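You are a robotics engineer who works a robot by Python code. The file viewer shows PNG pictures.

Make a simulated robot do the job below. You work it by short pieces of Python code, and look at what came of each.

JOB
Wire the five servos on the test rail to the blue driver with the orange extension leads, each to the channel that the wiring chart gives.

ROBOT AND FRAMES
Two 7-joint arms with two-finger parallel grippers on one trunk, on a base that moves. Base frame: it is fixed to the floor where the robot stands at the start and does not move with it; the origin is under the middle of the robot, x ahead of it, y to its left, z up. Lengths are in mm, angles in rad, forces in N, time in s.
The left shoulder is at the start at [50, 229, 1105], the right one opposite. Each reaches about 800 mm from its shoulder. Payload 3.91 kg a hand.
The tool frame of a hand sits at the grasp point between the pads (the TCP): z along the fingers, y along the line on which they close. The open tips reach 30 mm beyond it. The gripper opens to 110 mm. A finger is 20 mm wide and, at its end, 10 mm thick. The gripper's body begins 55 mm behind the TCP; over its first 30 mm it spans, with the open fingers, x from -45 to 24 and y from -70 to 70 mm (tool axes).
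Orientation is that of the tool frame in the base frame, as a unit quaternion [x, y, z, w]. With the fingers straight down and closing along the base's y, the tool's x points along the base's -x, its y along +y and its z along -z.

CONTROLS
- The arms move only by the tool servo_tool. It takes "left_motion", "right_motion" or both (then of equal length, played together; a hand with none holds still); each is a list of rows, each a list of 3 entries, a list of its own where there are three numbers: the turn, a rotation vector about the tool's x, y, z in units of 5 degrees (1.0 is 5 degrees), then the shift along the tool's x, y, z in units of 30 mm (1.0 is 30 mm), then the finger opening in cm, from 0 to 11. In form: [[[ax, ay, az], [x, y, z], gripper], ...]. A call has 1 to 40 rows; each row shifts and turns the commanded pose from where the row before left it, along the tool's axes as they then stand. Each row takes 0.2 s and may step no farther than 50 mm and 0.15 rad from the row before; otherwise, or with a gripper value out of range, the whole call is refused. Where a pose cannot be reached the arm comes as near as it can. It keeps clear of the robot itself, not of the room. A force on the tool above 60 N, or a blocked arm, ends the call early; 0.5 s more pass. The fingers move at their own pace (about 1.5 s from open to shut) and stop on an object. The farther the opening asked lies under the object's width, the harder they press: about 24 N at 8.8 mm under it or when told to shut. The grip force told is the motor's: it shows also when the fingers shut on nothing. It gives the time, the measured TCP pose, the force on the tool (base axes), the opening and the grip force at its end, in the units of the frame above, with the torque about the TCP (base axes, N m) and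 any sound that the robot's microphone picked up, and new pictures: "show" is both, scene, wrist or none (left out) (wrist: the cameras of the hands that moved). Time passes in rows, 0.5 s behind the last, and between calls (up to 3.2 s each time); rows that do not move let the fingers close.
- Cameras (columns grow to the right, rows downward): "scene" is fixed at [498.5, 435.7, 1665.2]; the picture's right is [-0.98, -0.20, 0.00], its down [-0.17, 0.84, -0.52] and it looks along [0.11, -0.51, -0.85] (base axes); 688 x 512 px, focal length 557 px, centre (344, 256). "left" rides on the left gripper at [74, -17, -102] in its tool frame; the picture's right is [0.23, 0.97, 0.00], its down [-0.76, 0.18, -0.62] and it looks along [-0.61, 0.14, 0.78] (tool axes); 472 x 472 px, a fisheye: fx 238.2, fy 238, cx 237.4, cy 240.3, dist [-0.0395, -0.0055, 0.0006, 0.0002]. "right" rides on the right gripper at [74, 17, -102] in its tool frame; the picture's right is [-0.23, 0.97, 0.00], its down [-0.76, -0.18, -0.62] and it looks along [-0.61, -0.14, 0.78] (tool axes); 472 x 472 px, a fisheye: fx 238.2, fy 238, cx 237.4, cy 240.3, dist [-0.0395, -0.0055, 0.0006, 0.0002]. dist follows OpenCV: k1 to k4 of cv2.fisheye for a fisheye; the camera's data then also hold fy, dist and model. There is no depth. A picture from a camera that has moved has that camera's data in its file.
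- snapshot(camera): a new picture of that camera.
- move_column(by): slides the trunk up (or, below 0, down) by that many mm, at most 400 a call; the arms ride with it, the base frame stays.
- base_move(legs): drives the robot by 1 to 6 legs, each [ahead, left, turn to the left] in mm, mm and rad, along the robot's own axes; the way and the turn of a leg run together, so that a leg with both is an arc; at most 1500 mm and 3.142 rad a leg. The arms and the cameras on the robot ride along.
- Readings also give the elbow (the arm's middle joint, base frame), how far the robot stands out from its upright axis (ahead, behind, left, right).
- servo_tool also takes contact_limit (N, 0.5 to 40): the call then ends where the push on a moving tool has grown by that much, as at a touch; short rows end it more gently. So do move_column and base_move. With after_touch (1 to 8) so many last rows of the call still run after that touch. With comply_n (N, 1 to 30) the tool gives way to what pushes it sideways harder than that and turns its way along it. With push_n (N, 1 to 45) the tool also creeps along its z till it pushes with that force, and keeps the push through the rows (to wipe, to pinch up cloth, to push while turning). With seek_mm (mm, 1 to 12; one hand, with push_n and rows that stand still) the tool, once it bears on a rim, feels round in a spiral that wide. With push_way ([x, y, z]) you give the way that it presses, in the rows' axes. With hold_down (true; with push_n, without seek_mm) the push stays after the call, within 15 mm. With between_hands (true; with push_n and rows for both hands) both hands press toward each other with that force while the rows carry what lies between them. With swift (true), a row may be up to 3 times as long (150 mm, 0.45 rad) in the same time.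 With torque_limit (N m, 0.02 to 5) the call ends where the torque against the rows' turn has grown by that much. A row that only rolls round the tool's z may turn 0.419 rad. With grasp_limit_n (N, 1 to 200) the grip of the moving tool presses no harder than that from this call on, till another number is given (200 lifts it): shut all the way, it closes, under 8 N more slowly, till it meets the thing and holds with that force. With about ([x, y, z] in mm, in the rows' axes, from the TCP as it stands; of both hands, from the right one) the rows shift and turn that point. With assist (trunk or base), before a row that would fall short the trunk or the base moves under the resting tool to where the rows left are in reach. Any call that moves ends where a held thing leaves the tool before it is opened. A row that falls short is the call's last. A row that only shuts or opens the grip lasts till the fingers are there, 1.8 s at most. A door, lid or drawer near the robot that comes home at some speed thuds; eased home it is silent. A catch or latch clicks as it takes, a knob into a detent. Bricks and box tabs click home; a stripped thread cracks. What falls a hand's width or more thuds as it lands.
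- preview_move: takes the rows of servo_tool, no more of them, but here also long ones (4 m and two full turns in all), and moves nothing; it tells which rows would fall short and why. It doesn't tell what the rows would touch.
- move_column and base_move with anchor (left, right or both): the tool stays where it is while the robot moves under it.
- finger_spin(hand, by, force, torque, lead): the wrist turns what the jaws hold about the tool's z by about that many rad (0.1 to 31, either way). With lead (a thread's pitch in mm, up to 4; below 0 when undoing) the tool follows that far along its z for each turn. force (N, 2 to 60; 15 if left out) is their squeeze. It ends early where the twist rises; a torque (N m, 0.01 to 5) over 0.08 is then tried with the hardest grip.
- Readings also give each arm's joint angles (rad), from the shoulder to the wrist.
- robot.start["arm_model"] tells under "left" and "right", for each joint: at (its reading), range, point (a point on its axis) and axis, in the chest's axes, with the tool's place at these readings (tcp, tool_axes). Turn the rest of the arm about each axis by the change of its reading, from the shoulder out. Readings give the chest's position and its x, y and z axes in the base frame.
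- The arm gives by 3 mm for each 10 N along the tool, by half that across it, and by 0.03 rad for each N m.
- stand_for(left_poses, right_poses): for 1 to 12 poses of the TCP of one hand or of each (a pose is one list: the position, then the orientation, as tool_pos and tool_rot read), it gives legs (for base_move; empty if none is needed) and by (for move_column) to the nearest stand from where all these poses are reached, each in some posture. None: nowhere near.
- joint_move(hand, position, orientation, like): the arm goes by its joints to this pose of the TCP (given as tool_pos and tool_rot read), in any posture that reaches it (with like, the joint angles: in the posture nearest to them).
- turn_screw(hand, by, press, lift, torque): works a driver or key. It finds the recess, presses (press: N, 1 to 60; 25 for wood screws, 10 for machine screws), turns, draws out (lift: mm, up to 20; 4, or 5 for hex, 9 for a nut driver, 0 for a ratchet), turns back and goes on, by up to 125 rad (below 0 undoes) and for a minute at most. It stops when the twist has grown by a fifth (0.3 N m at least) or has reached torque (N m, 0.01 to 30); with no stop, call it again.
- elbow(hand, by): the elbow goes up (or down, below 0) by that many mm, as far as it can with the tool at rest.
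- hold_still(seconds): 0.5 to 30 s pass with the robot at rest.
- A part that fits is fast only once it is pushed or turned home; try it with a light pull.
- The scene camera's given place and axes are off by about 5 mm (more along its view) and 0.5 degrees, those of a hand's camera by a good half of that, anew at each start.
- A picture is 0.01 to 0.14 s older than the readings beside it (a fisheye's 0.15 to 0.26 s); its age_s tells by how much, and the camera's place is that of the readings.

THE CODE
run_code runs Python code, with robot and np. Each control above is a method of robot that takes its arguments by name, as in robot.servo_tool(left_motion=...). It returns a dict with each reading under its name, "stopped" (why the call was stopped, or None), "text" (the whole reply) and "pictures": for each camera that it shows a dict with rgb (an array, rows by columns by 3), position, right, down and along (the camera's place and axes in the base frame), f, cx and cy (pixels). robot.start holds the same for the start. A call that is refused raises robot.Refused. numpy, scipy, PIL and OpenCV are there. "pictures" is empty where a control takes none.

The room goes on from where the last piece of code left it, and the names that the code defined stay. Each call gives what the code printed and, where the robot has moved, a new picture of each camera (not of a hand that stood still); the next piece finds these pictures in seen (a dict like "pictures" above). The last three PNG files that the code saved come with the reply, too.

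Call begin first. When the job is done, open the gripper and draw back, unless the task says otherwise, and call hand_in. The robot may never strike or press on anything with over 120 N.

Request:
begin()

```text
The code runs in /workdir/runs/start0.
time_s: 0.0
left_tool_pos: [540.8, 208.0, 995.9]
left_tool_rot: [0.0, 1.0, -0.001, 0.0]
left_force: [-0.4, -0.3, 0.0]
left_torque: [0.02, 0.01, 0.01]
left_grip_width: 110.0
left_finger_force: 0.0
left_joint angles: [1.744, 0.628, -1.583, 1.367, -1.45, 1.686, -2.396]
left_elbow: [309.1, 395.5, 1150.8]
right_tool_pos: [361.9, -206.1, 1087.9]
right_tool_rot: [0.0, 1.0, 0.0, 0.0]
right_force: [0.2, -0.4, 0.1]
right_torque: [0.04, 0.0, 0.03]
right_grip_width: 110.1
right_finger_force: 0.1
right_joint angles: [1.792, 0.895, -1.227, 2.025, -1.196, 1.96, -1.913]
right_elbow: [251.3, -457.1, 1154.8]
trunk travel left (down, up): [-325.0, 178.0]
robot x, y, heading: [0.2, 0.7, 0.004]
stands out: [589.0, 295.0, 458.0, 526.0]
chest position: [-0.5, 0.1, 1105.0]
chest axes: [[1.0, 0.0, 0.0], [0.0, 1.0, 0.0], [0.0, 0.0, 1.0]]
at 0 s; pictures: scene, right, left
```

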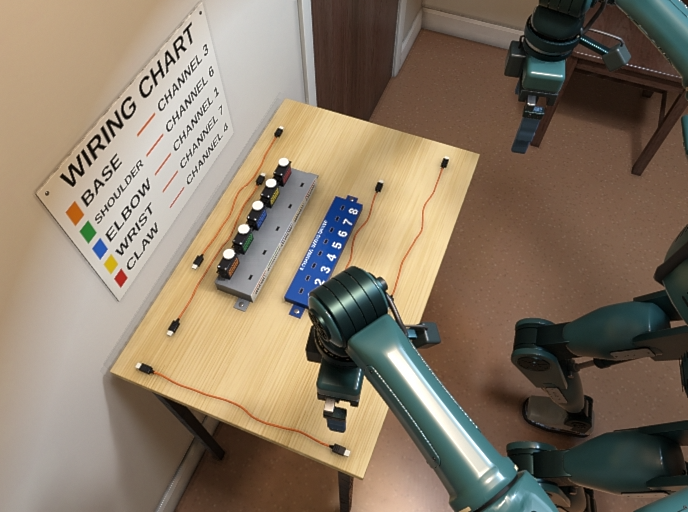

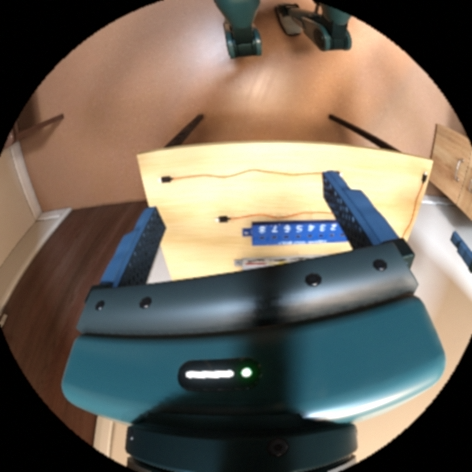

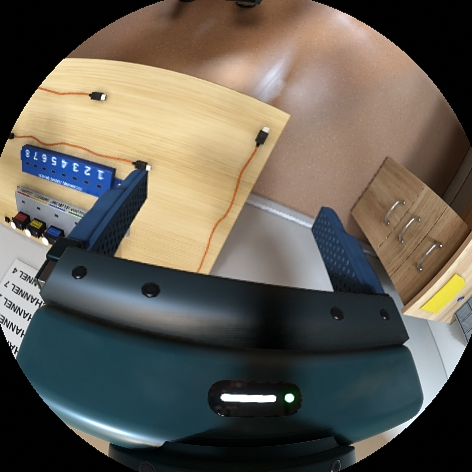

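```python
from PIL import Image
import cv2, os
print(robot.start.keys())
for k,v in robot.start.items():
    if k not in ('pictures','text'): print(k, v)
for k,p in robot.start['pictures'].items():
    print(k, {a:b for a,b in p.items() if a!='rgb'})
def crop(p, box, s=4, name='c.png'):
    im = Image.fromarray(p['rgb'] if isinstance(p,dict) else p).crop(box)
    im = im.resize((im.width*s, im.height*s), Image.BICUBIC); im.save(name)
P=robot.start['pictures']
crop(P['scene'],(20,0,260,310),4,'a.png')
crop(P['scene'],(150,110,420,350),4,'b.png')
print(os.listdir('.'))
```

```text
dict_keys(['stopped', 'text', 'time_s', 'left_tool_pos', 'left_tool_rot', 'left_force', 'left_torque', 'left_grip_width', 'left_finger_force', 'left_joint angles', 'left_elbow', 'right_tool_pos', 'right_tool_rot', 'right_force', 'right_torque', 'right_grip_width', 'right_finger_force', 'right_joint angles', 'right_elbow', 'trunk travel left (down, up)', 'robot x, y, heading', 'stands out', 'chest position', 'chest axes', 'pictures', 'arm_model'])
stopped None
time_s 0.0
left_tool_pos [540.8, 208.0, 995.9]
left_tool_rot [0.0, 1.0, -0.001, 0.0]
left_force [-0.4, -0.3, 0.0]
left_torque [0.02, 0.01, 0.01]
left_grip_width 110.0
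left_finger_force 0.0
left_joint angles [1.744, 0.628, -1.583, 1.367, -1.45, 1.686, -2.396]
left_elbow [309.1, 395.5, 1150.8]
right_tool_pos [361.9, -206.1, 1087.9]
right_tool_rot [0.0, 1.0, 0.0, 0.0]
right_force [0.2, -0.4, 0.1]
right_torque [0.04, 0.0, 0.03]
right_grip_width 110.1
right_finger_force 0.1
right_joint angles [1.792, 0.895, -1.227, 2.025, -1.196, 1.96, -1.913]
right_elbow [251.3, -457.1, 1154.8]
trunk travel left (down, up) [-325.0, 178.0]
robot x, y, heading [0.2, 0.7, 0.004]
stands out [589.0, 295.0, 458.0, 526.0]
chest position [-0.5, 0.1, 1105.0]
chest axes [[1.0, 0.0, 0.0], [0.0, 1.0, 0.0], [0.0, 0.0, 1.0]]
arm_model {'left': {'at': [1.74393, 0.62779, -1.58301, 1.36607, -1.45107, 1.68669, -2.39669], 'range': [[-1.15192, 2.96706], [-0.40143, 2.56563], [-2.56563, 2.56563], [0.03491, 2.51327], [-2.86234, 2.86234], [-2.00713, 2.00713], [-3.00197, 3.00197]], 'point': [[50.0, 164.6, 0.0], [50.0, 229.0, 0.0], [124.1, 283.6, 13.0], [308.7, 394.9, 45.0], [392.1, 345.1, 58.5], [541.2, 207.8, 82.1], [541.2, 207.8, 27.1]], 'axis': [[0.0, -1.0, 0.0], [-0.1723, 0.0, 0.985], [-0.7972, -0.5874, -0.1395], [0.1652, 0.01, -0.9862], [-0.7307, 0.6729, -0.1156], [0.6774, 0.7356, -0.0003], [0.0002, 0.0002, 1.0]], 'slides': [False, False, False, False, False, False, False], 'tcp': [541.2, 207.8, -107.9], 'tool_axes': [[-1.0, -0.0006, 0.0002], [-0.0006, 1.0, -0.0002], [-0.0002, -0.0002, -1.0]]}, 'right': {'at': [1.79263, 0.89466, -1.22749, 2.02406, -1.19625, 1.9607, -1.91271], 'range': [[-1.15192, 2.96706], [-0.40143, 2.56563], [-2.56563, 2.56563], [0.03491, 2.51327], [-2.86234, 2.86234], [-2.00713, 2.00713], [-3.00197, 3.00197]], 'point': [[50.0, -164.6, 0.0], [50.0, -229.0, 0.0], [106.8, -301.5, 12.8], [252.1, -459.0, 52.5], [298.5, -384.2, 95.8], [361.8, -206.5, 173.3], [361.8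, -206.5, 118.3]], 'axis': [[0.0, -1.0, 0.0], [0.2201, 0.0, -0.9755], [0.6105, -0.78, 0.1377], [-0.4633, -0.2107, 0.8608], [0.3102, 0.8713, 0.3802], [-0.9421, 0.3354, -0.0001], [0.0001, 0.0, -1.0]], 'slides': [False, False, False, False, False, False, False], 'tcp': [361.8, -206.5, -16.7], 'tool_axes': [[-1.0, 0.0002, -0.0001], [0.0002, 1.0, 0.0], [0.0001, 0.0, -1.0]]}}
scene {'position': array([ 498.5,  435.7, 1665.2]), 'right': array([-0.9793, -0.2025,  0.    ]), 'down': array([-0.173 ,  0.837 , -0.5191]), 'along': array([ 0.1051, -0.5084, -0.8547]), 'f': 557.2, 'cx': 344.0, 'cy': 256.0, 'age_s': 0.037}
right {'position': array([ 289.6, -189.7, 1190.6]), 'right': array([ 2.270e-01,  9.739e-01, -7.000e-04]), 'down': array([ 0.7617, -0.177 ,  0.6232]), 'along': array([ 0.6068, -0.142 , -0.7821]), 'f': 238.2, 'cx': 237.4, 'cy': 240.3, 'fy': 238.0, 'dist': array([-0.0395, -0.0055,  0.0006,  0.0002]), 'model': 'fisheye', 'age_s': 0.255}
left {'position': array([ 465.7,  190.3, 1096.4]), 'right': array([-2.271e-01,  9.739e-01, -2.000e-04]), 'down': array([0.7621, 0.1779, 0.6226]), 'along': array([ 0.6064,  0.1412, -0.7826]), 'f': 238.2, 'cx': 237.4, 'cy': 240.3, 'fy': 238.0, 'dist': array([-0.0395, -0.0055,  0.0006,  0.0002]), 'model': 'fisheye', 'age_s': 0.186}
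['now.json', '.link', '.new', 'a.png', '.mark', '.shown', 'printed.txt', 'pics', 'b.png']
at 0 s; pictures: a.png, b.png
```

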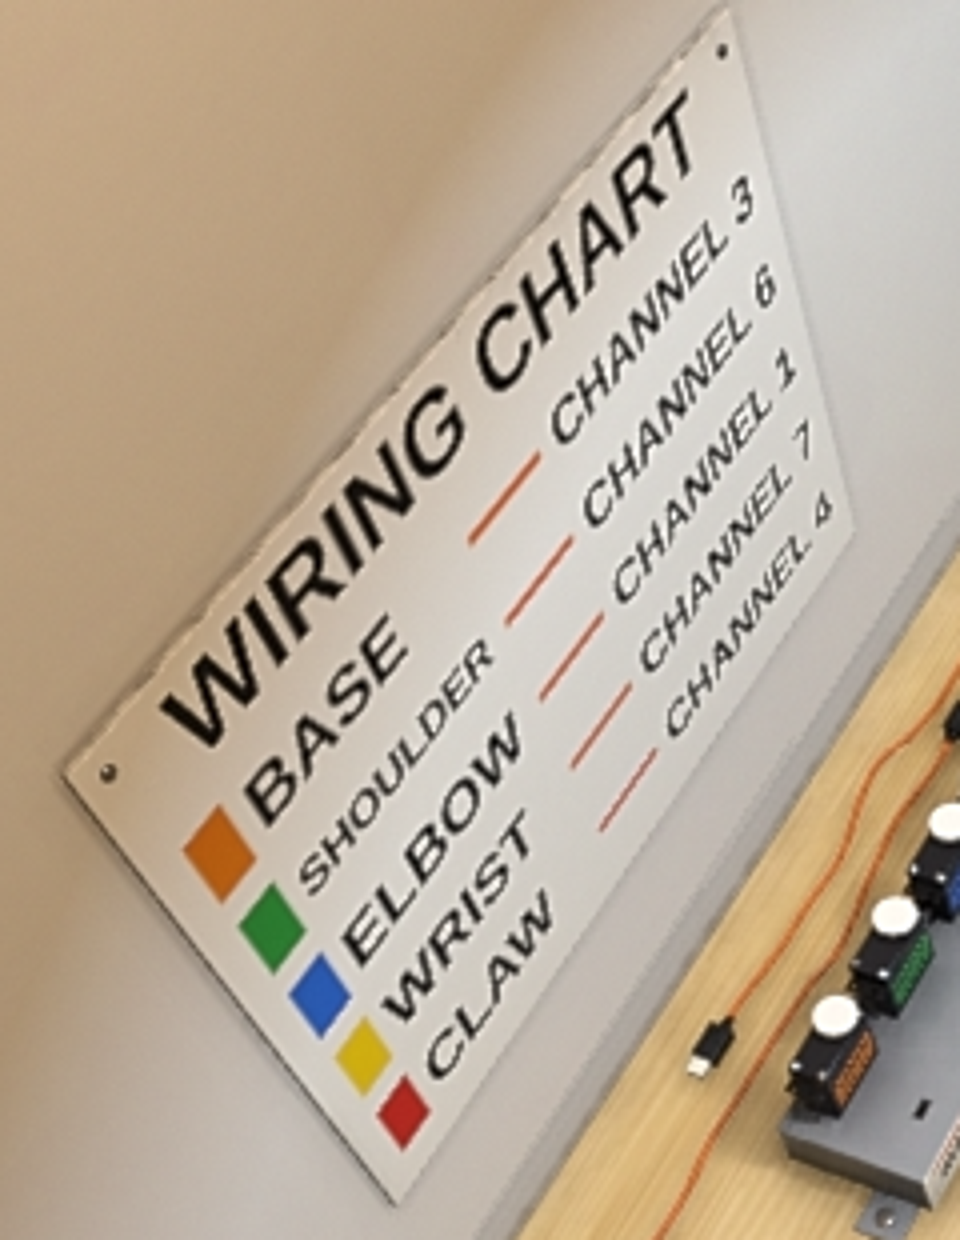

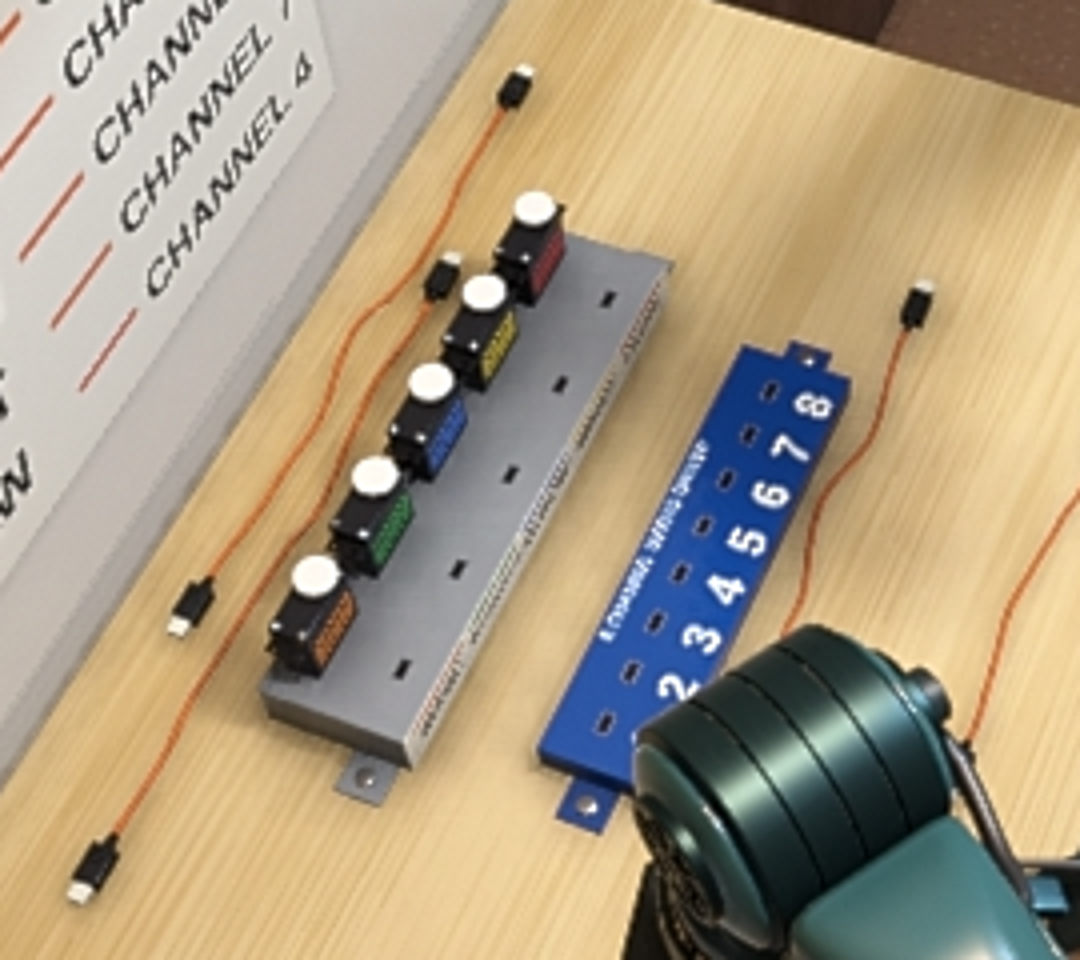

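```python
lib = r'''
import numpy as np, cv2
from PIL import Image, ImageDraw
from scipy.spatial.transform import Rotation as Rot
np.set_printoptions(precision=2, suppress=True, linewidth=160)
def ray(p,u,v):
    if p.get('model')=='fisheye':
        x=(u-p['cx'])/p['f']; y=(v-p['cy'])/p['fy']; td=np.hypot(x,y); k=p['dist']; t=td
        for _ in range(20):
            t = t-(t*(1+k[0]*t**2+k[1]*t**4+k[2]*t**6+k[3]*t**8)-td)/(1+3*k[0]*t**2+5*k[1]*t**4+7*k[2]*t**6+9*k[3]*t**8)
        s=np.sin(t)/max(td,1e-9); c=np.array([x*s,y*s,np.cos(t)])
    else:
        c=np.array([(u-p['cx'])/p['f'],(v-p['cy'])/p['f'],1.]); c/=np.linalg.norm(c)
    d=c[0]*p['right']+c[1]*p['down']+c[2]*p['along']
    return np.array(p['position'],float), d/np.linalg.norm(d)
def proj(p,X):
    X=np.asarray(X,float); d=X-p['position']
    x=d@p['right']; y=d@p['down']; z=d@p['along']
    if p.get('model')=='fisheye':
        r=np.hypot(x,y); t=np.arctan2(r,z); k=p['dist']
        td=t*(1+k[0]*t**2+k[1]*t**4+k[2]*t**6+k[3]*t**8); r=np.maximum(r,1e-9)
        return np.stack([p['cx']+p['f']*td*x/r, p['cy']+p['fy']*td*y/r],-1)
    return np.stack([p['cx']+p['f']*x/z, p['cy']+p['f']*y/z],-1)
def onz(p,u,v,z):
    o,d=ray(p,u,v); return o+d*(z-o[2])/d[2]
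def tri(obs):
    A=np.zeros((3,3)); b=np.zeros(3); R=[]
    for p,u,v in obs:
        o,d=ray(p,u,v); M=np.eye(3)-np.outer(d,d); A+=M; b+=M@o; R.append((M,o))
    X=np.linalg.solve(A,b)
    return X,[round(float(np.linalg.norm(M@(X-o))),2) for M,o in R]
def crop(p, box, s=4, name='c.png', grid=0):
    im = Image.fromarray(p['rgb'] if isinstance(p,dict) else p).crop(box)
    im = im.resize((im.width*s, im.height*s), Image.BICUBIC)
    if grid:
        d=ImageDraw.Draw(im)
        for u in range(int(np.ceil(box[0]/grid))*grid,box[2],grid):
            x=(u-box[0]+.5)*s; d.line([x,0,x,8],fill=(255,0,0)); d.text((x+2,8),str(u),fill=(255,0,0))
        for v in range(int(np.ceil(box[1]/grid))*grid,box[3],grid):
            y=(v-box[1]+.5)*s; d.line([0,y,8,y],fill=(255,0,0)); d.text((10,y-5),str(v),fill=(255,0,0))
    if name: im.save(name)
    return im
def ortho(p,z,xr,yr,s=4,name='o.png',grid=20,marks=()):
    # top view: up = +x, left = +y
    xs=xr[1]-(np.arange(int((xr[1]-xr[0])*s))+.5)/s; ys=yr[1]-(np.arange(int((yr[1]-yr[0])*s))+.5)/s
    Y,X=np.meshgrid(ys,xs); Pn=np.stack([X,Y,np.full_like(X,z)],-1)
    uv=proj(p,Pn).astype(np.float32)
    a=cv2.remap(p['rgb'],uv[...,0],uv[...,1],cv2.INTER_CUBIC)
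    im=Image.fromarray(a); d=ImageDraw.Draw(im)
    if grid:
        gx=np.arange(np.ceil(xr[0]/grid)*grid,xr[1],grid); gy=np.arange(np.ceil(yr[0]/grid)*grid,yr[1],grid)
        for x in gx: d.text((2,(xr[1]-x)*s-5),'%d'%x,fill=(255,0,0))
        for y in gy: d.text(((yr[1]-y)*s-8,2),'%d'%y,fill=(255,0,0))
        for x in gx:
            for y in gy:
                u=(yr[1]-y)*s; v=(xr[1]-x)*s; d.line([u-2,v,u+2,v],fill=(255,0,255)); d.line([u,v-2,u,v+2],fill=(255,0,255))
    for m in marks:
        u=(yr[1]-m[1])*s; v=(xr[1]-m[0])*s; d.line([u-5,v,u+5,v],fill=(0,255,0)); d.line([u,v-5,u,v+5],fill=(0,255,0))
    if name: im.save(name)
    return im
'''
open('lib.py','w').write(lib); exec(lib)
S,L,R_=P['scene'],P['left'],P['right']
print(tri([(S,341,451),(L,263,136)]))
print(tri([(S,445,162),(R_,166,180)]))
print(tri([(S,379,187),(R_,224,218)]))
print(tri([(S,362,478),(L,290,114)]))
print(tri([(S,479,154),(R_,137,154)]))
```

```text
(array([540.35, 245.48, 740.  ]), [2.86, 2.86])
(array([ 444.96, -379.6 ,  750.41]), [3.12, 3.12])
(array([ 571.44, -288.62,  743.45]), [4.29, 4.29])
(array([497.4 , 277.11, 732.36]), [5.16, 5.16])
(array([ 373.12, -425.12,  740.58]), [4.51, 4.51])
at 0 s; pictures: none, as the robot has not moved
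```

```python
ortho(S,742,(330,980),(-480,420),s=1.4,name='a.png',grid=50)
crop(L,(0,50,300,270),4,'b.png')
```

```text
at 0 s; pictures: a.png, b.png
```

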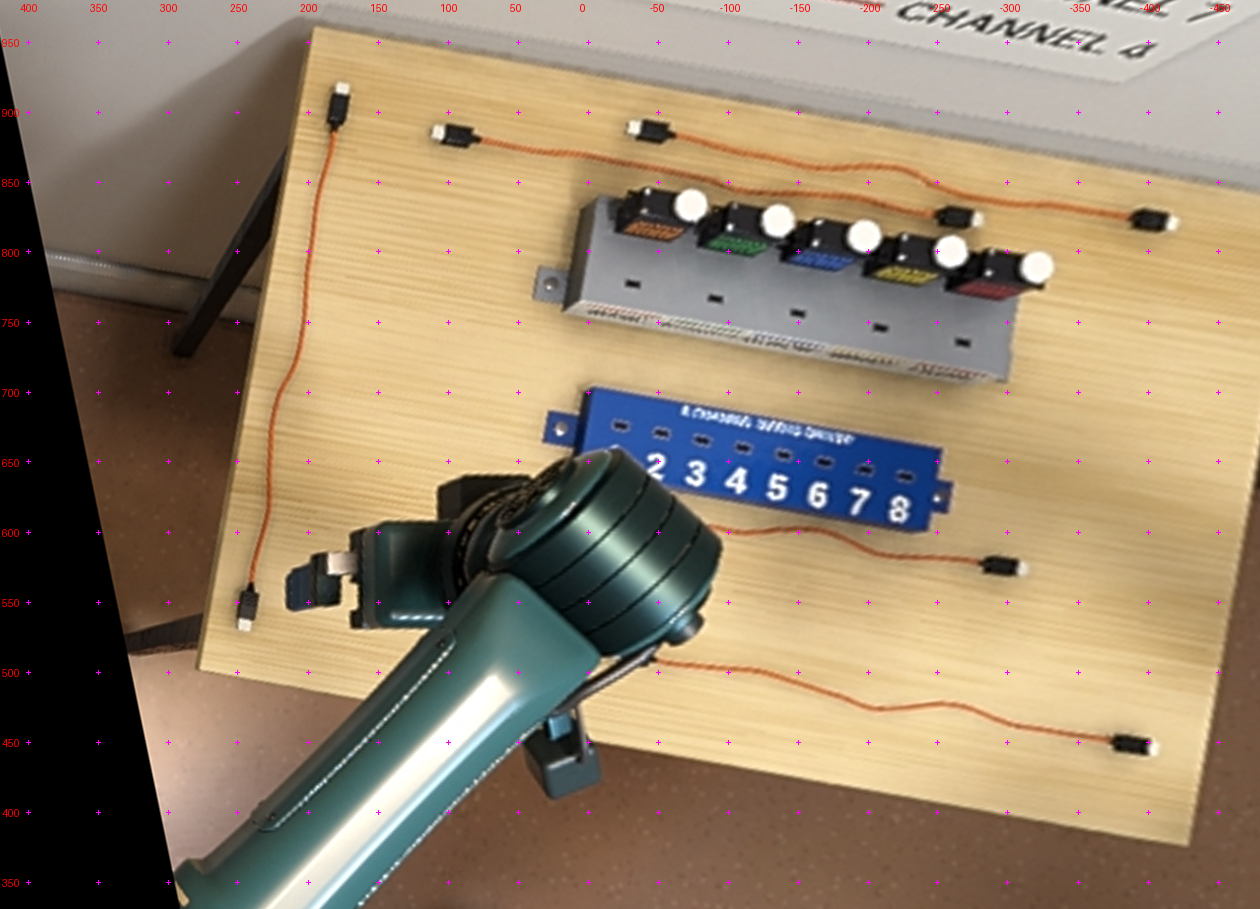

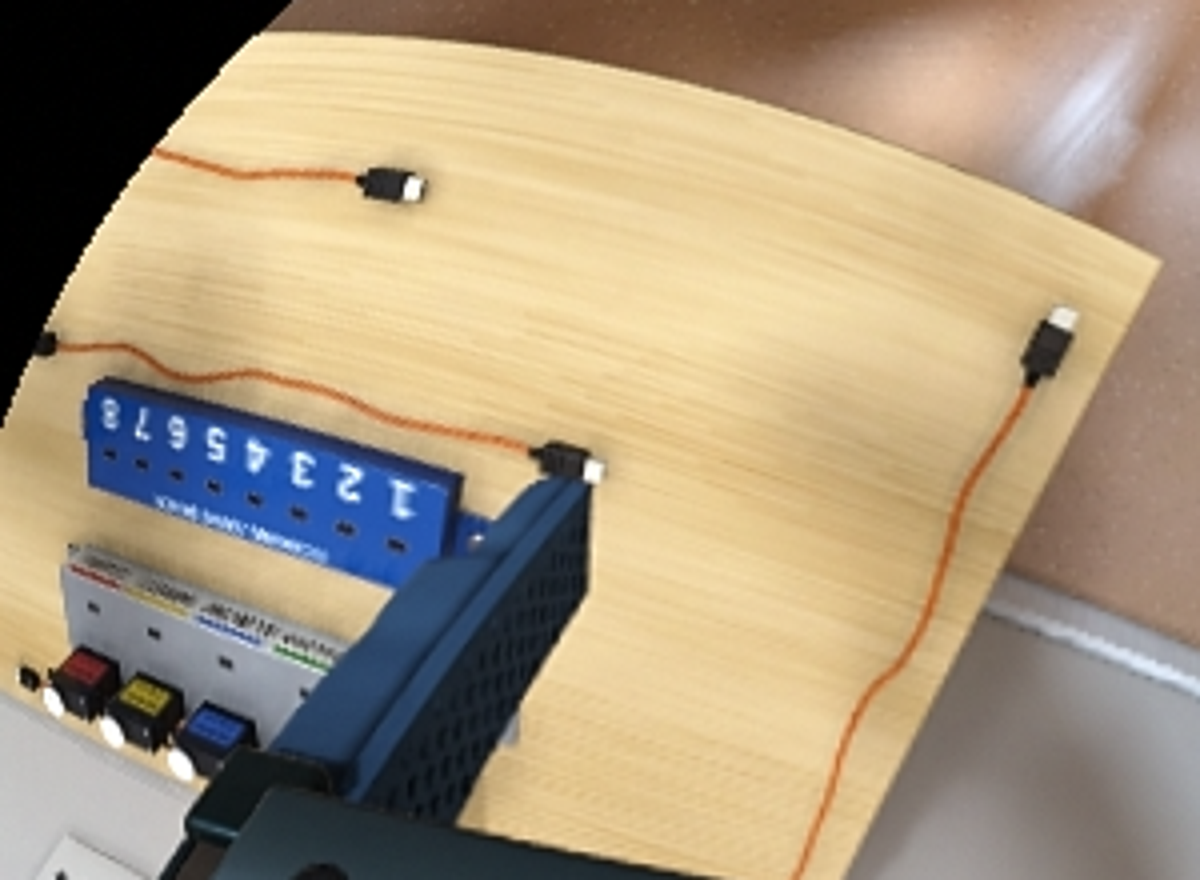

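```python
lib2 = r'''
ST={}
def upd(r):
    for k,v in r.items():
        if k not in('pictures',): ST[k]=v
    return r
def pose(h): return np.array(ST[h+'_tool_pos'],float), Rot.from_quat(ST[h+'_tool_rot']).as_matrix()
GR={'left':11.,'right':11.}
def rows_to(p0,R0,p1,R1,g,step=30.,ang=0.12,n=None,off=(0,0,0)):
    off=np.array(off,float)
    rv=Rot.from_matrix(R0.T@R1).as_rotvec()
    q0=p0+R0@off; q1=p1+R1@off
    if n is None: n=max(1,int(np.ceil(max(np.linalg.norm(p1-p0),np.linalg.norm(q1-q0))/step)),int(np.ceil(np.linalg.norm(rv)/ang)))
    rows=[]; p=p0; R=R0
    for i in range(1,n+1):
        Rn=R0@Rot.from_rotvec(rv*i/n).as_matrix(); pn=q0+(q1-q0)*i/n-Rn@off
        rows.append([(rv/n/np.radians(5)).tolist(),(R.T@(pn-p)/30).tolist(),float(g)]); p=pn; R=Rn
    return rows
def path_rows(h,wps,g=None,**k):
    p,R=pose(h); rows=[]; g=GR[h] if g is None else g
    for q,Q in wps:
        q=p if q is None else np.array(q,float); Q=R if Q is None else Q
        rows+=rows_to(p,R,q,Q,g,**k); p,R=q,Q
    return rows,p,R
def brief(h,r):
    print(h,'t',r['time_s'],'pos',r[h+'_tool_pos'],'F',r[h+'_force'],'w',r[h+'_grip_width'],'gf',r[h+'_finger_force'],'stop:',r['stopped'], ('SOUND '+str([ (k,v) for k,v in r.items() if 'sound' in k or 'heard' in k])) if any('sound' in k or 'heard' in k for k in r) else '')
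def servo(h,rows,quiet=False,**kw):
    r=None
    for i in range(0,len(rows),40):
        r=upd(robot.servo_tool(**{h+'_motion':rows[i:i+40]},**kw))
        if r['stopped']: break
    GR[h]=rows[-1][2]
    if not quiet: brief(h,r)
    return r
def go(h,wps,g=None,step=30.,ang=0.12,off=(0,0,0),quiet=False,**kw):
    rows,p,R=path_rows(h,wps,g,step=step,ang=ang,off=off)
    r=servo(h,rows,quiet=quiet,**kw)
    p1,R1=pose(h)
    if not quiet: print('   err',p1-p,'deg',np.degrees(Rot.from_matrix(R1@R.T).as_rotvec()),'q',ST[h+'_joint angles'],'elb',ST[h+'_elbow'])
    return r
def prev(h,wps):
    rows,p,R=path_rows(h,wps,step=45,ang=0.14)
    if len(rows)>40: rows,p,R=path_rows(h,wps,step=100,ang=0.3)
    r=robot.preview_move(**{h+'_motion':rows}); print(r['text']); return r
def RZX(z,x):
    z=np.array(z,float); z/=np.linalg.norm(z); x=np.array(x,float); x=x-z*(x@z); x/=np.linalg.norm(x)
    return np.stack([x,np.cross(z,x),z],1)
def Rz(d): return Rot.from_euler('z',d,degrees=True).as_matrix()
def Ry(d): return Rot.from_euler('y',d,degrees=True).as_matrix()
def Rx(d): return Rot.from_euler('x',d,degrees=True).as_matrix()
RD=np.diag([-1.,1,-1])
def snap(c):
    r=robot.snapshot(camera=c); return r['pictures'][c]
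def quat(R): return Rot.from_matrix(R).as_quat().tolist()
'''
open('lib2.py','w').write(lib2); exec(lib2)
upd(robot.start)
S0,L0,R0_=S,L,R_
prev('left',[((400,330,1050),RD)])
r=go('left',[((400,330,1050),RD)])
print(r['text'])
```

```text
every row is in reach
left t 1.9 pos [402.2, 329.3, 1049.9] F [-0.5, 0.0, 0.3] w 110.0 gf 0.1 stop: None 
   err [ 2.2 -0.7 -0.1] deg [-0.11 -0.11  0.  ] q [1.859, 1.182, -1.475, 1.888, -1.347, 1.874, -2.395] elb [183.2, 509.9, 1146.1]
time_s: 1.9
left_tool_pos: [402.2, 329.3, 1049.9]
left_tool_rot: [0.0, 1.0, -0.001, 0.001]
left_force: [-0.5, 0.0, 0.3]
left_torque: [0.01, 0.02, 0.0]
left_grip_width: 110.0
left_finger_force: 0.1
left_joint angles: [1.859, 1.182, -1.475, 1.888, -1.347, 1.874, -2.395]
left_elbow: [183.2, 509.9, 1146.1]
right_tool_pos: [362.0, -206.2, 1087.8]
right_tool_rot: [0.0, 1.0, 0.0, 0.0]
right_force: [0.5, -0.1, 0.3]
right_torque: [0.02, -0.01, 0.01]
right_grip_width: 110.1
right_finger_force: 0.1
right_joint angles: [1.792, 0.895, -1.227, 2.025, -1.196, 1.96, -1.913]
right_elbow: [251.3, -457.1, 1154.8]
left joints allow a turn about the tool's z of: [0.524, -5.411]
trunk travel left (down, up): [-325.0, 178.0]
robot x, y, heading: [0.2, 0.7, 0.004]
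stands out: [450.0, 295.0, 572.0, 526.0]
chest position: [-0.4, -0.0, 1105.0]
chest axes: [[1.0, -0.0001, -0.0002], [0.0001, 1.0, 0.0001], [0.0002, -0.0001, 1.0]]
at 2 s; pictures: scene, left
```

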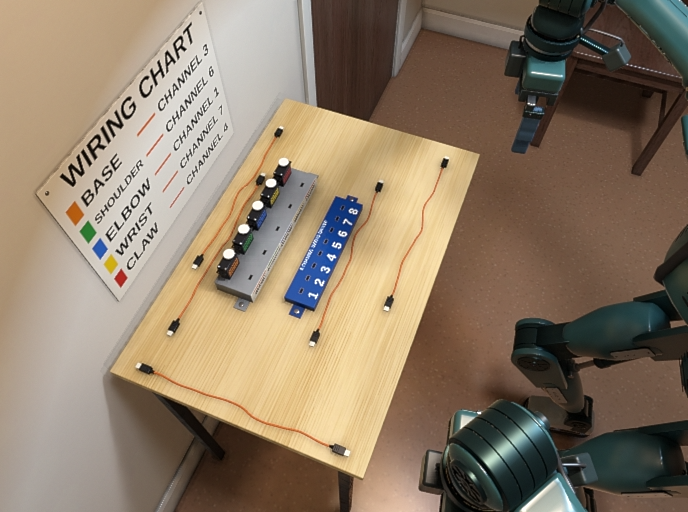

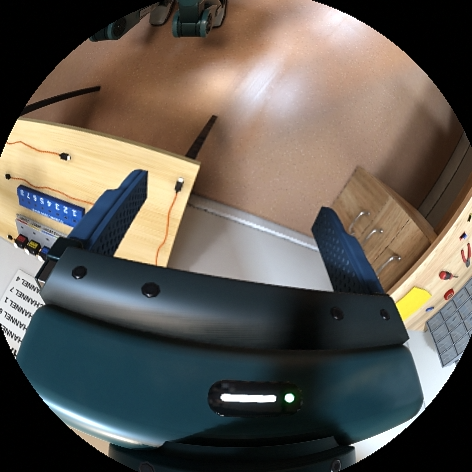

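```python
S1=seen['scene']; L1=seen['left']
Rl=Rz(-120)@RD
prev('left',[((450,330,1000),Rz(-100)@RD)])
prev('left',[((450,330,1000),Rz(100)@RD)])
prev('left',[((420,330,950),Ry(35)@RD)])
print(tri([(S1,528,342),(R0_,243,38)]))
print(tri([(S1,528,342),(L1,110,30)]))
print(tri([(S1,528,460),(L1,190,22)]))
```

```text
left hand would fall short: row 5, 6, 7, 8, 9, 10, 11, 12, 13 (row 5: joint 6, 7 at its end (1 is at the shoulder); short by 3.0 mm and 0.052 rad; another posture of the arm reaches the last pose; with assist the robot looks for a place from which the rows are in reach)
every row is in reach
every row is in reach
(array([ 161.77, -141.93,  454.1 ]), [18.85, 18.85])
(array([ 133.13, -223.31,  287.48]), [4.28, 4.28])
(array([-119.16, -145.1 , -621.66]), [7.59, 7.59])
at 2 s; pictures: scene
```

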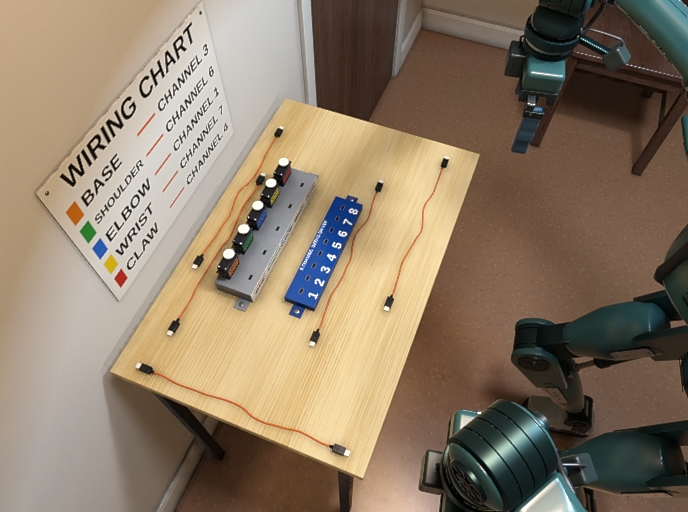

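```python
r=go('left',[((420,330,950),Rz(60)@Ry(20)@RD)])
print(r['stands out'])
```

```text
left t 4.4 pos [418.0, 330.4, 950.2] F [-0.8, -0.5, -0.3] w 110.0 gf 0.1 stop: None 
   err [-2.   0.4  0.2] deg [0.31 0.13 0.01] q [1.634, 1.208, -1.583, 1.707, -1.194, 1.623, -1.576] elb [180.0, 513.5, 1116.3]
[502.0, 295.0, 572.0, 526.0]
at 4 s; pictures: scene, left
```

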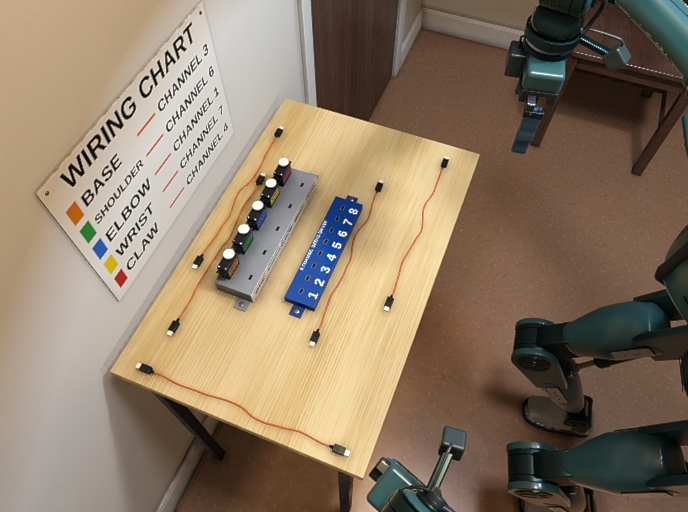

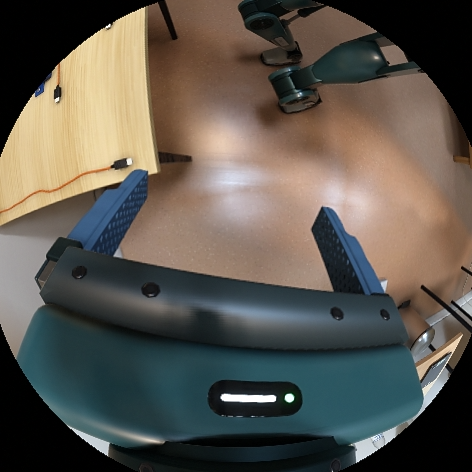

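```python
L2=seen['left']
w=[((420,330,1000),Rz(140)@RD),((420,330,1000),Rz(215)@Ry(-25)@RD)]
prev('left',w)
r=go('left',w)
```

```text
every row is in reach
left t 9.6 pos [420.1, 331.1, 1000.4] F [-0.3, 0.3, -0.3] w 110.0 gf 0.0 stop: None 
   err [0.1 1.1 0.4] deg [-0.19  0.13 -0.15] q [1.843, 1.073, -1.744, 1.541, -1.045, 1.843, 1.138] elb [211.9, 490.4, 1150.8]
at 10 s; pictures: scene, left
```

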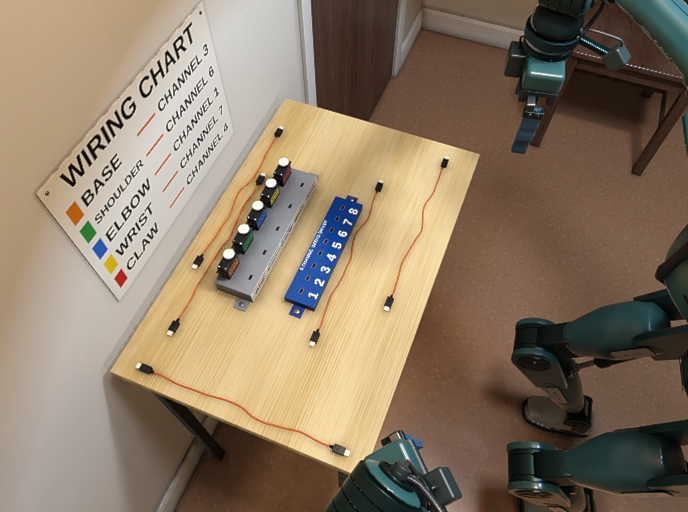

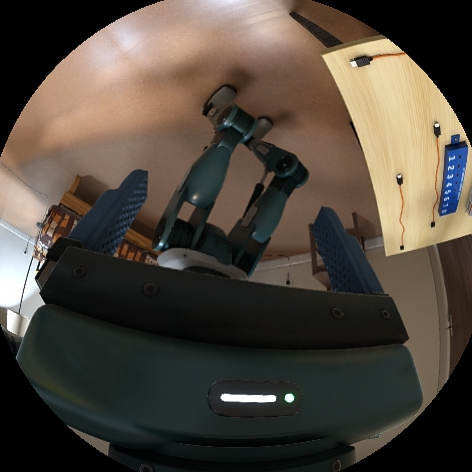

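```python
L3=seen['left']
w=[((380,300,1060),Rz(215)@Ry(-62)@RD)]
prev('left',w)
print(tri([(S1,514,455),(L2,272,80),(L3,248,112)]))
print(tri([(S1,514,335),(L2,240,6),(L3,306,168)]))
```

```text
every row is in reach
(array([161.08,  82.58, 312.26]), [4.96, 9.82, 11.47])
(array([ 215.67, -162.94,  452.24]), [8.36, 19.08, 15.4])
at 10 s; pictures: scene
```

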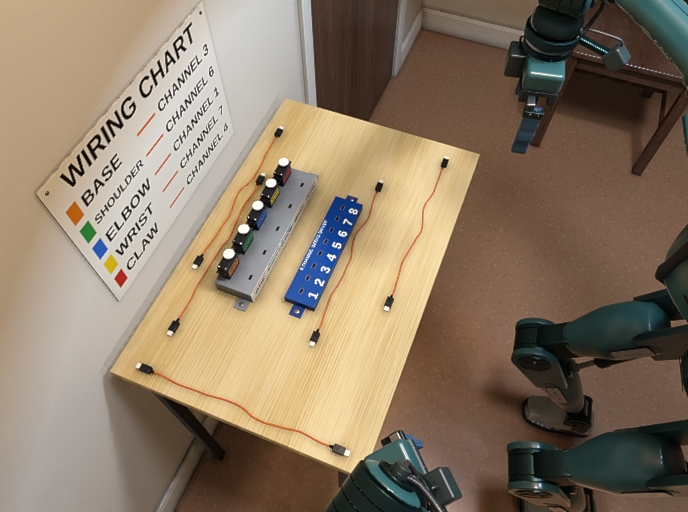

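```python
r=go('left',[((380,300,1060),Rz(215)@Ry(-62)@RD)])
L4=snap('left')
im=Image.fromarray(L4['rgb']).resize((944,944),Image.BICUBIC); d=ImageDraw.Draw(im)
for x,c in((0,'white'),(100,'yellow'),(200,'red')):
    pts=proj(L4,[(x,0,z) for z in range(400,1300,50)])*2
    d.line([tuple(q) for q in pts],fill=c)
    for z in (600,740,900,1100): d.text(tuple(proj(L4,(x,0,z))*2),str(z),fill=c)
im.save('a.png')
```

```text
left t 11.2 pos [379.0, 299.7, 1061.7] F [0.0, -0.6, 0.0] w 110.0 gf 0.1 stop: None 
   err [-1.  -0.3  1.7] deg [ 0.06  0.13 -0.03] q [2.183, 0.878, -2.41, 1.375, -0.258, 2.014, 0.993] elb [229.4, 456.5, 1212.4]
at 11 s; pictures: scene, left, a.png
```

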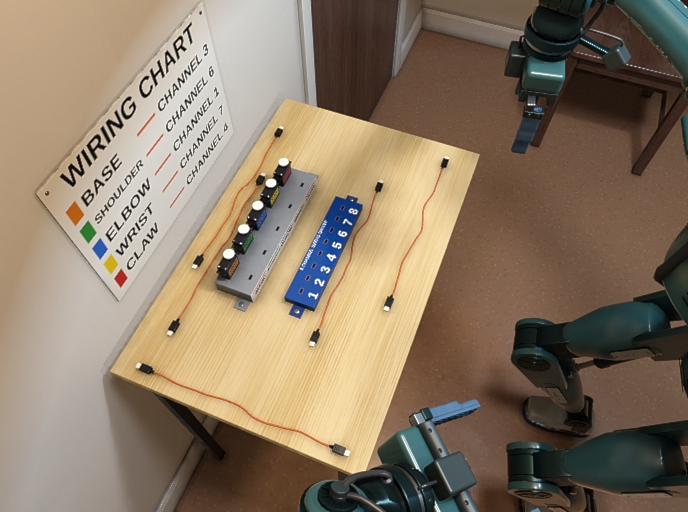

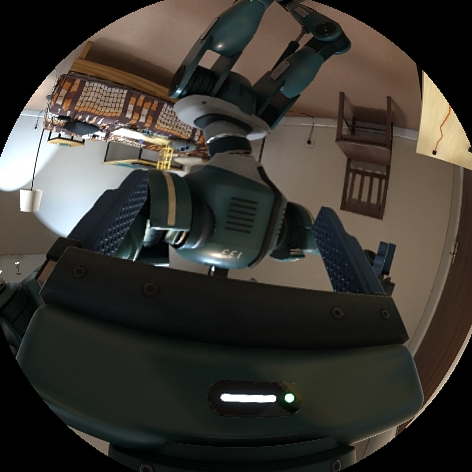

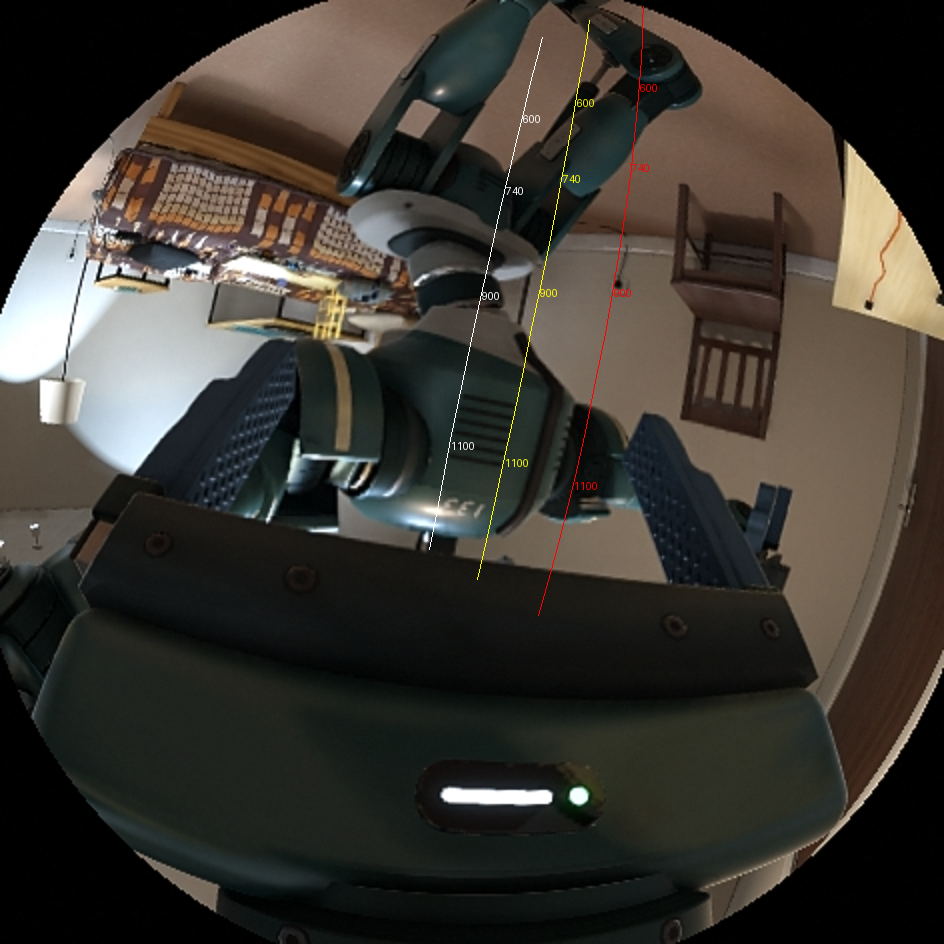

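```python
r=go('left',[((420,330,1060),Rz(215)@Ry(-15)@RD),((420,300,1060),Rz(120)@RD),((400,260,1060),Rz(20)@RD)])
r=upd(robot.base_move(legs=[[0,0,-0.18],[230,0,0]]))
print(r['text'])
```

```text
left t 18.8 pos [399.7, 260.3, 1057.8] F [-0.1, -0.5, -0.2] w 110.0 gf 0.2 stop: None 
   err [-0.3  0.3 -2.2] deg [-0.05 -0.36 -0.19] q [2.162, 1.018, -1.824, 1.943, -1.199, 1.695, -1.885] elb [202.6, 482.0, 1200.3]
time_s: 21.5
left_tool_pos: [664.8, 143.3, 1058.5]
left_tool_rot: [-0.085, 0.996, -0.001, 0.003]
left_force: [0.5, 0.4, 0.5]
left_torque: [0.0, 0.0, 0.02]
left_grip_width: 110.0
left_finger_force: 0.2
left_joint angles: [2.162, 1.018, -1.824, 1.941, -1.199, 1.695, -1.881]
left_elbow: [510.3, 397.5, 1206.0]
right_tool_pos: [544.8, -307.6, 1088.5]
right_tool_rot: [0.09, 0.996, 0.0, 0.0]
right_force: [-0.6, -0.7, -0.2]
right_torque: [0.0, -0.02, -0.01]
right_grip_width: 110.1
right_finger_force: 0.0
right_joint angles: [1.789, 0.897, -1.229, 2.028, -1.201, 1.957, -1.913]
right_elbow: [391.1, -536.8, 1158.7]
trunk travel left (down, up): [-327.0, 176.0]
robot x, y, heading: [224.8, -42.7, -0.181]
stands out: [447.0, 295.0, 549.0, 526.0]
chest position: [225.5, -40.4, 1106.5]
chest axes: [[0.9839, -0.1787, -0.0002], [0.1787, 0.9839, 0.0], [0.0002, 0.0, 1.0]]
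at 21 s; pictures: scene, right, left
```

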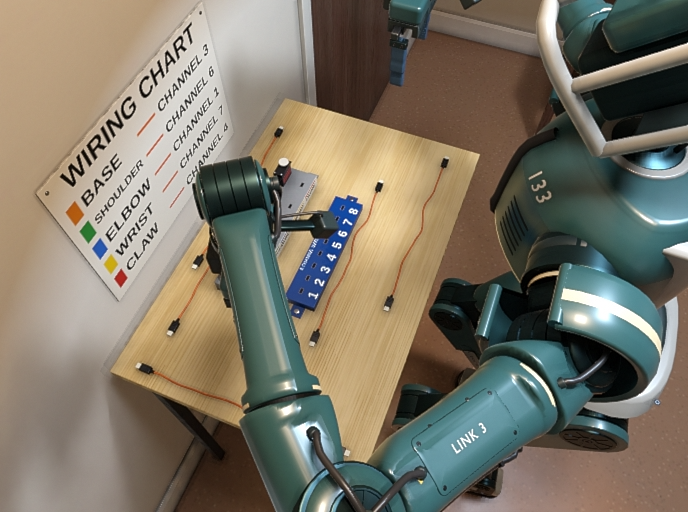

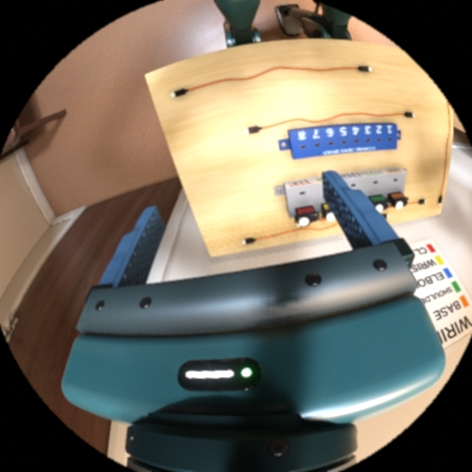

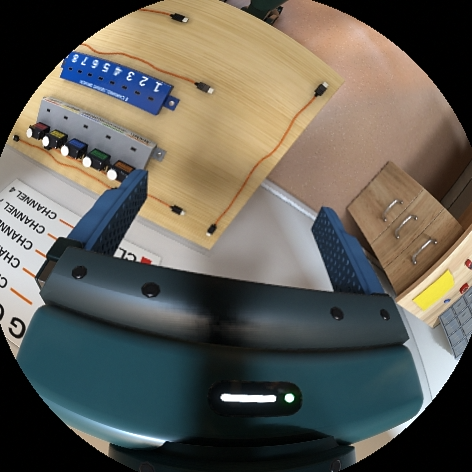

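```python
PSI=-10.1; T=Rz(PSI)
def W(x,y,z): return T@np.array([x,y,z],float)
def TW(p): return np.asarray(p,float)@T
def tp(p):
    q=dict(p)
    for k in('position','right','down','along'): q[k]=TW(p[k])
    return q
VIEWS={}
def look(c,name):
    p=snap(c); 
    if c!='scene': p['tcp'],p['R']=pose(c)
    p['cam']=c; VIEWS[name]=p; return p
r=go('left',[(W(720,60,980),T@RD),(W(720,60,890),T@RD)])
p=look('left','v1'); crop(p,(0,0,472,300),3,'a.png')
r=go('left',[(W(720,-40,890),T@RD)])
p=look('left','v2'); crop(p,(0,0,472,300),3,'b.png')
```

```text
left t 24.1 pos [717.4, -68.7, 890.7] F [0.3, -0.4, -0.3] w 110.0 gf 0.0 stop: None 
   err [-1.96 -1.51  0.7 ] deg [-0.24 -0.09  0.12] q [1.735, 0.342, -1.887, 1.513, -1.396, 1.321, -2.011] elb [620.6, 208.4, 1150.0]
left t 25.4 pos [702.7, -164.9, 890.3] F [0.4, -0.3, 0.1] w 110.0 gf 0.1 stop: None 
   err [0.87 0.74 0.3 ] deg [-0.11  0.01  0.12] q [1.703, 0.051, -1.862, 1.26, -1.353, 1.346, -1.969] elb [620.3, 117.8, 1141.1]
at 25 s; pictures: scene, left, a.png, b.png
```

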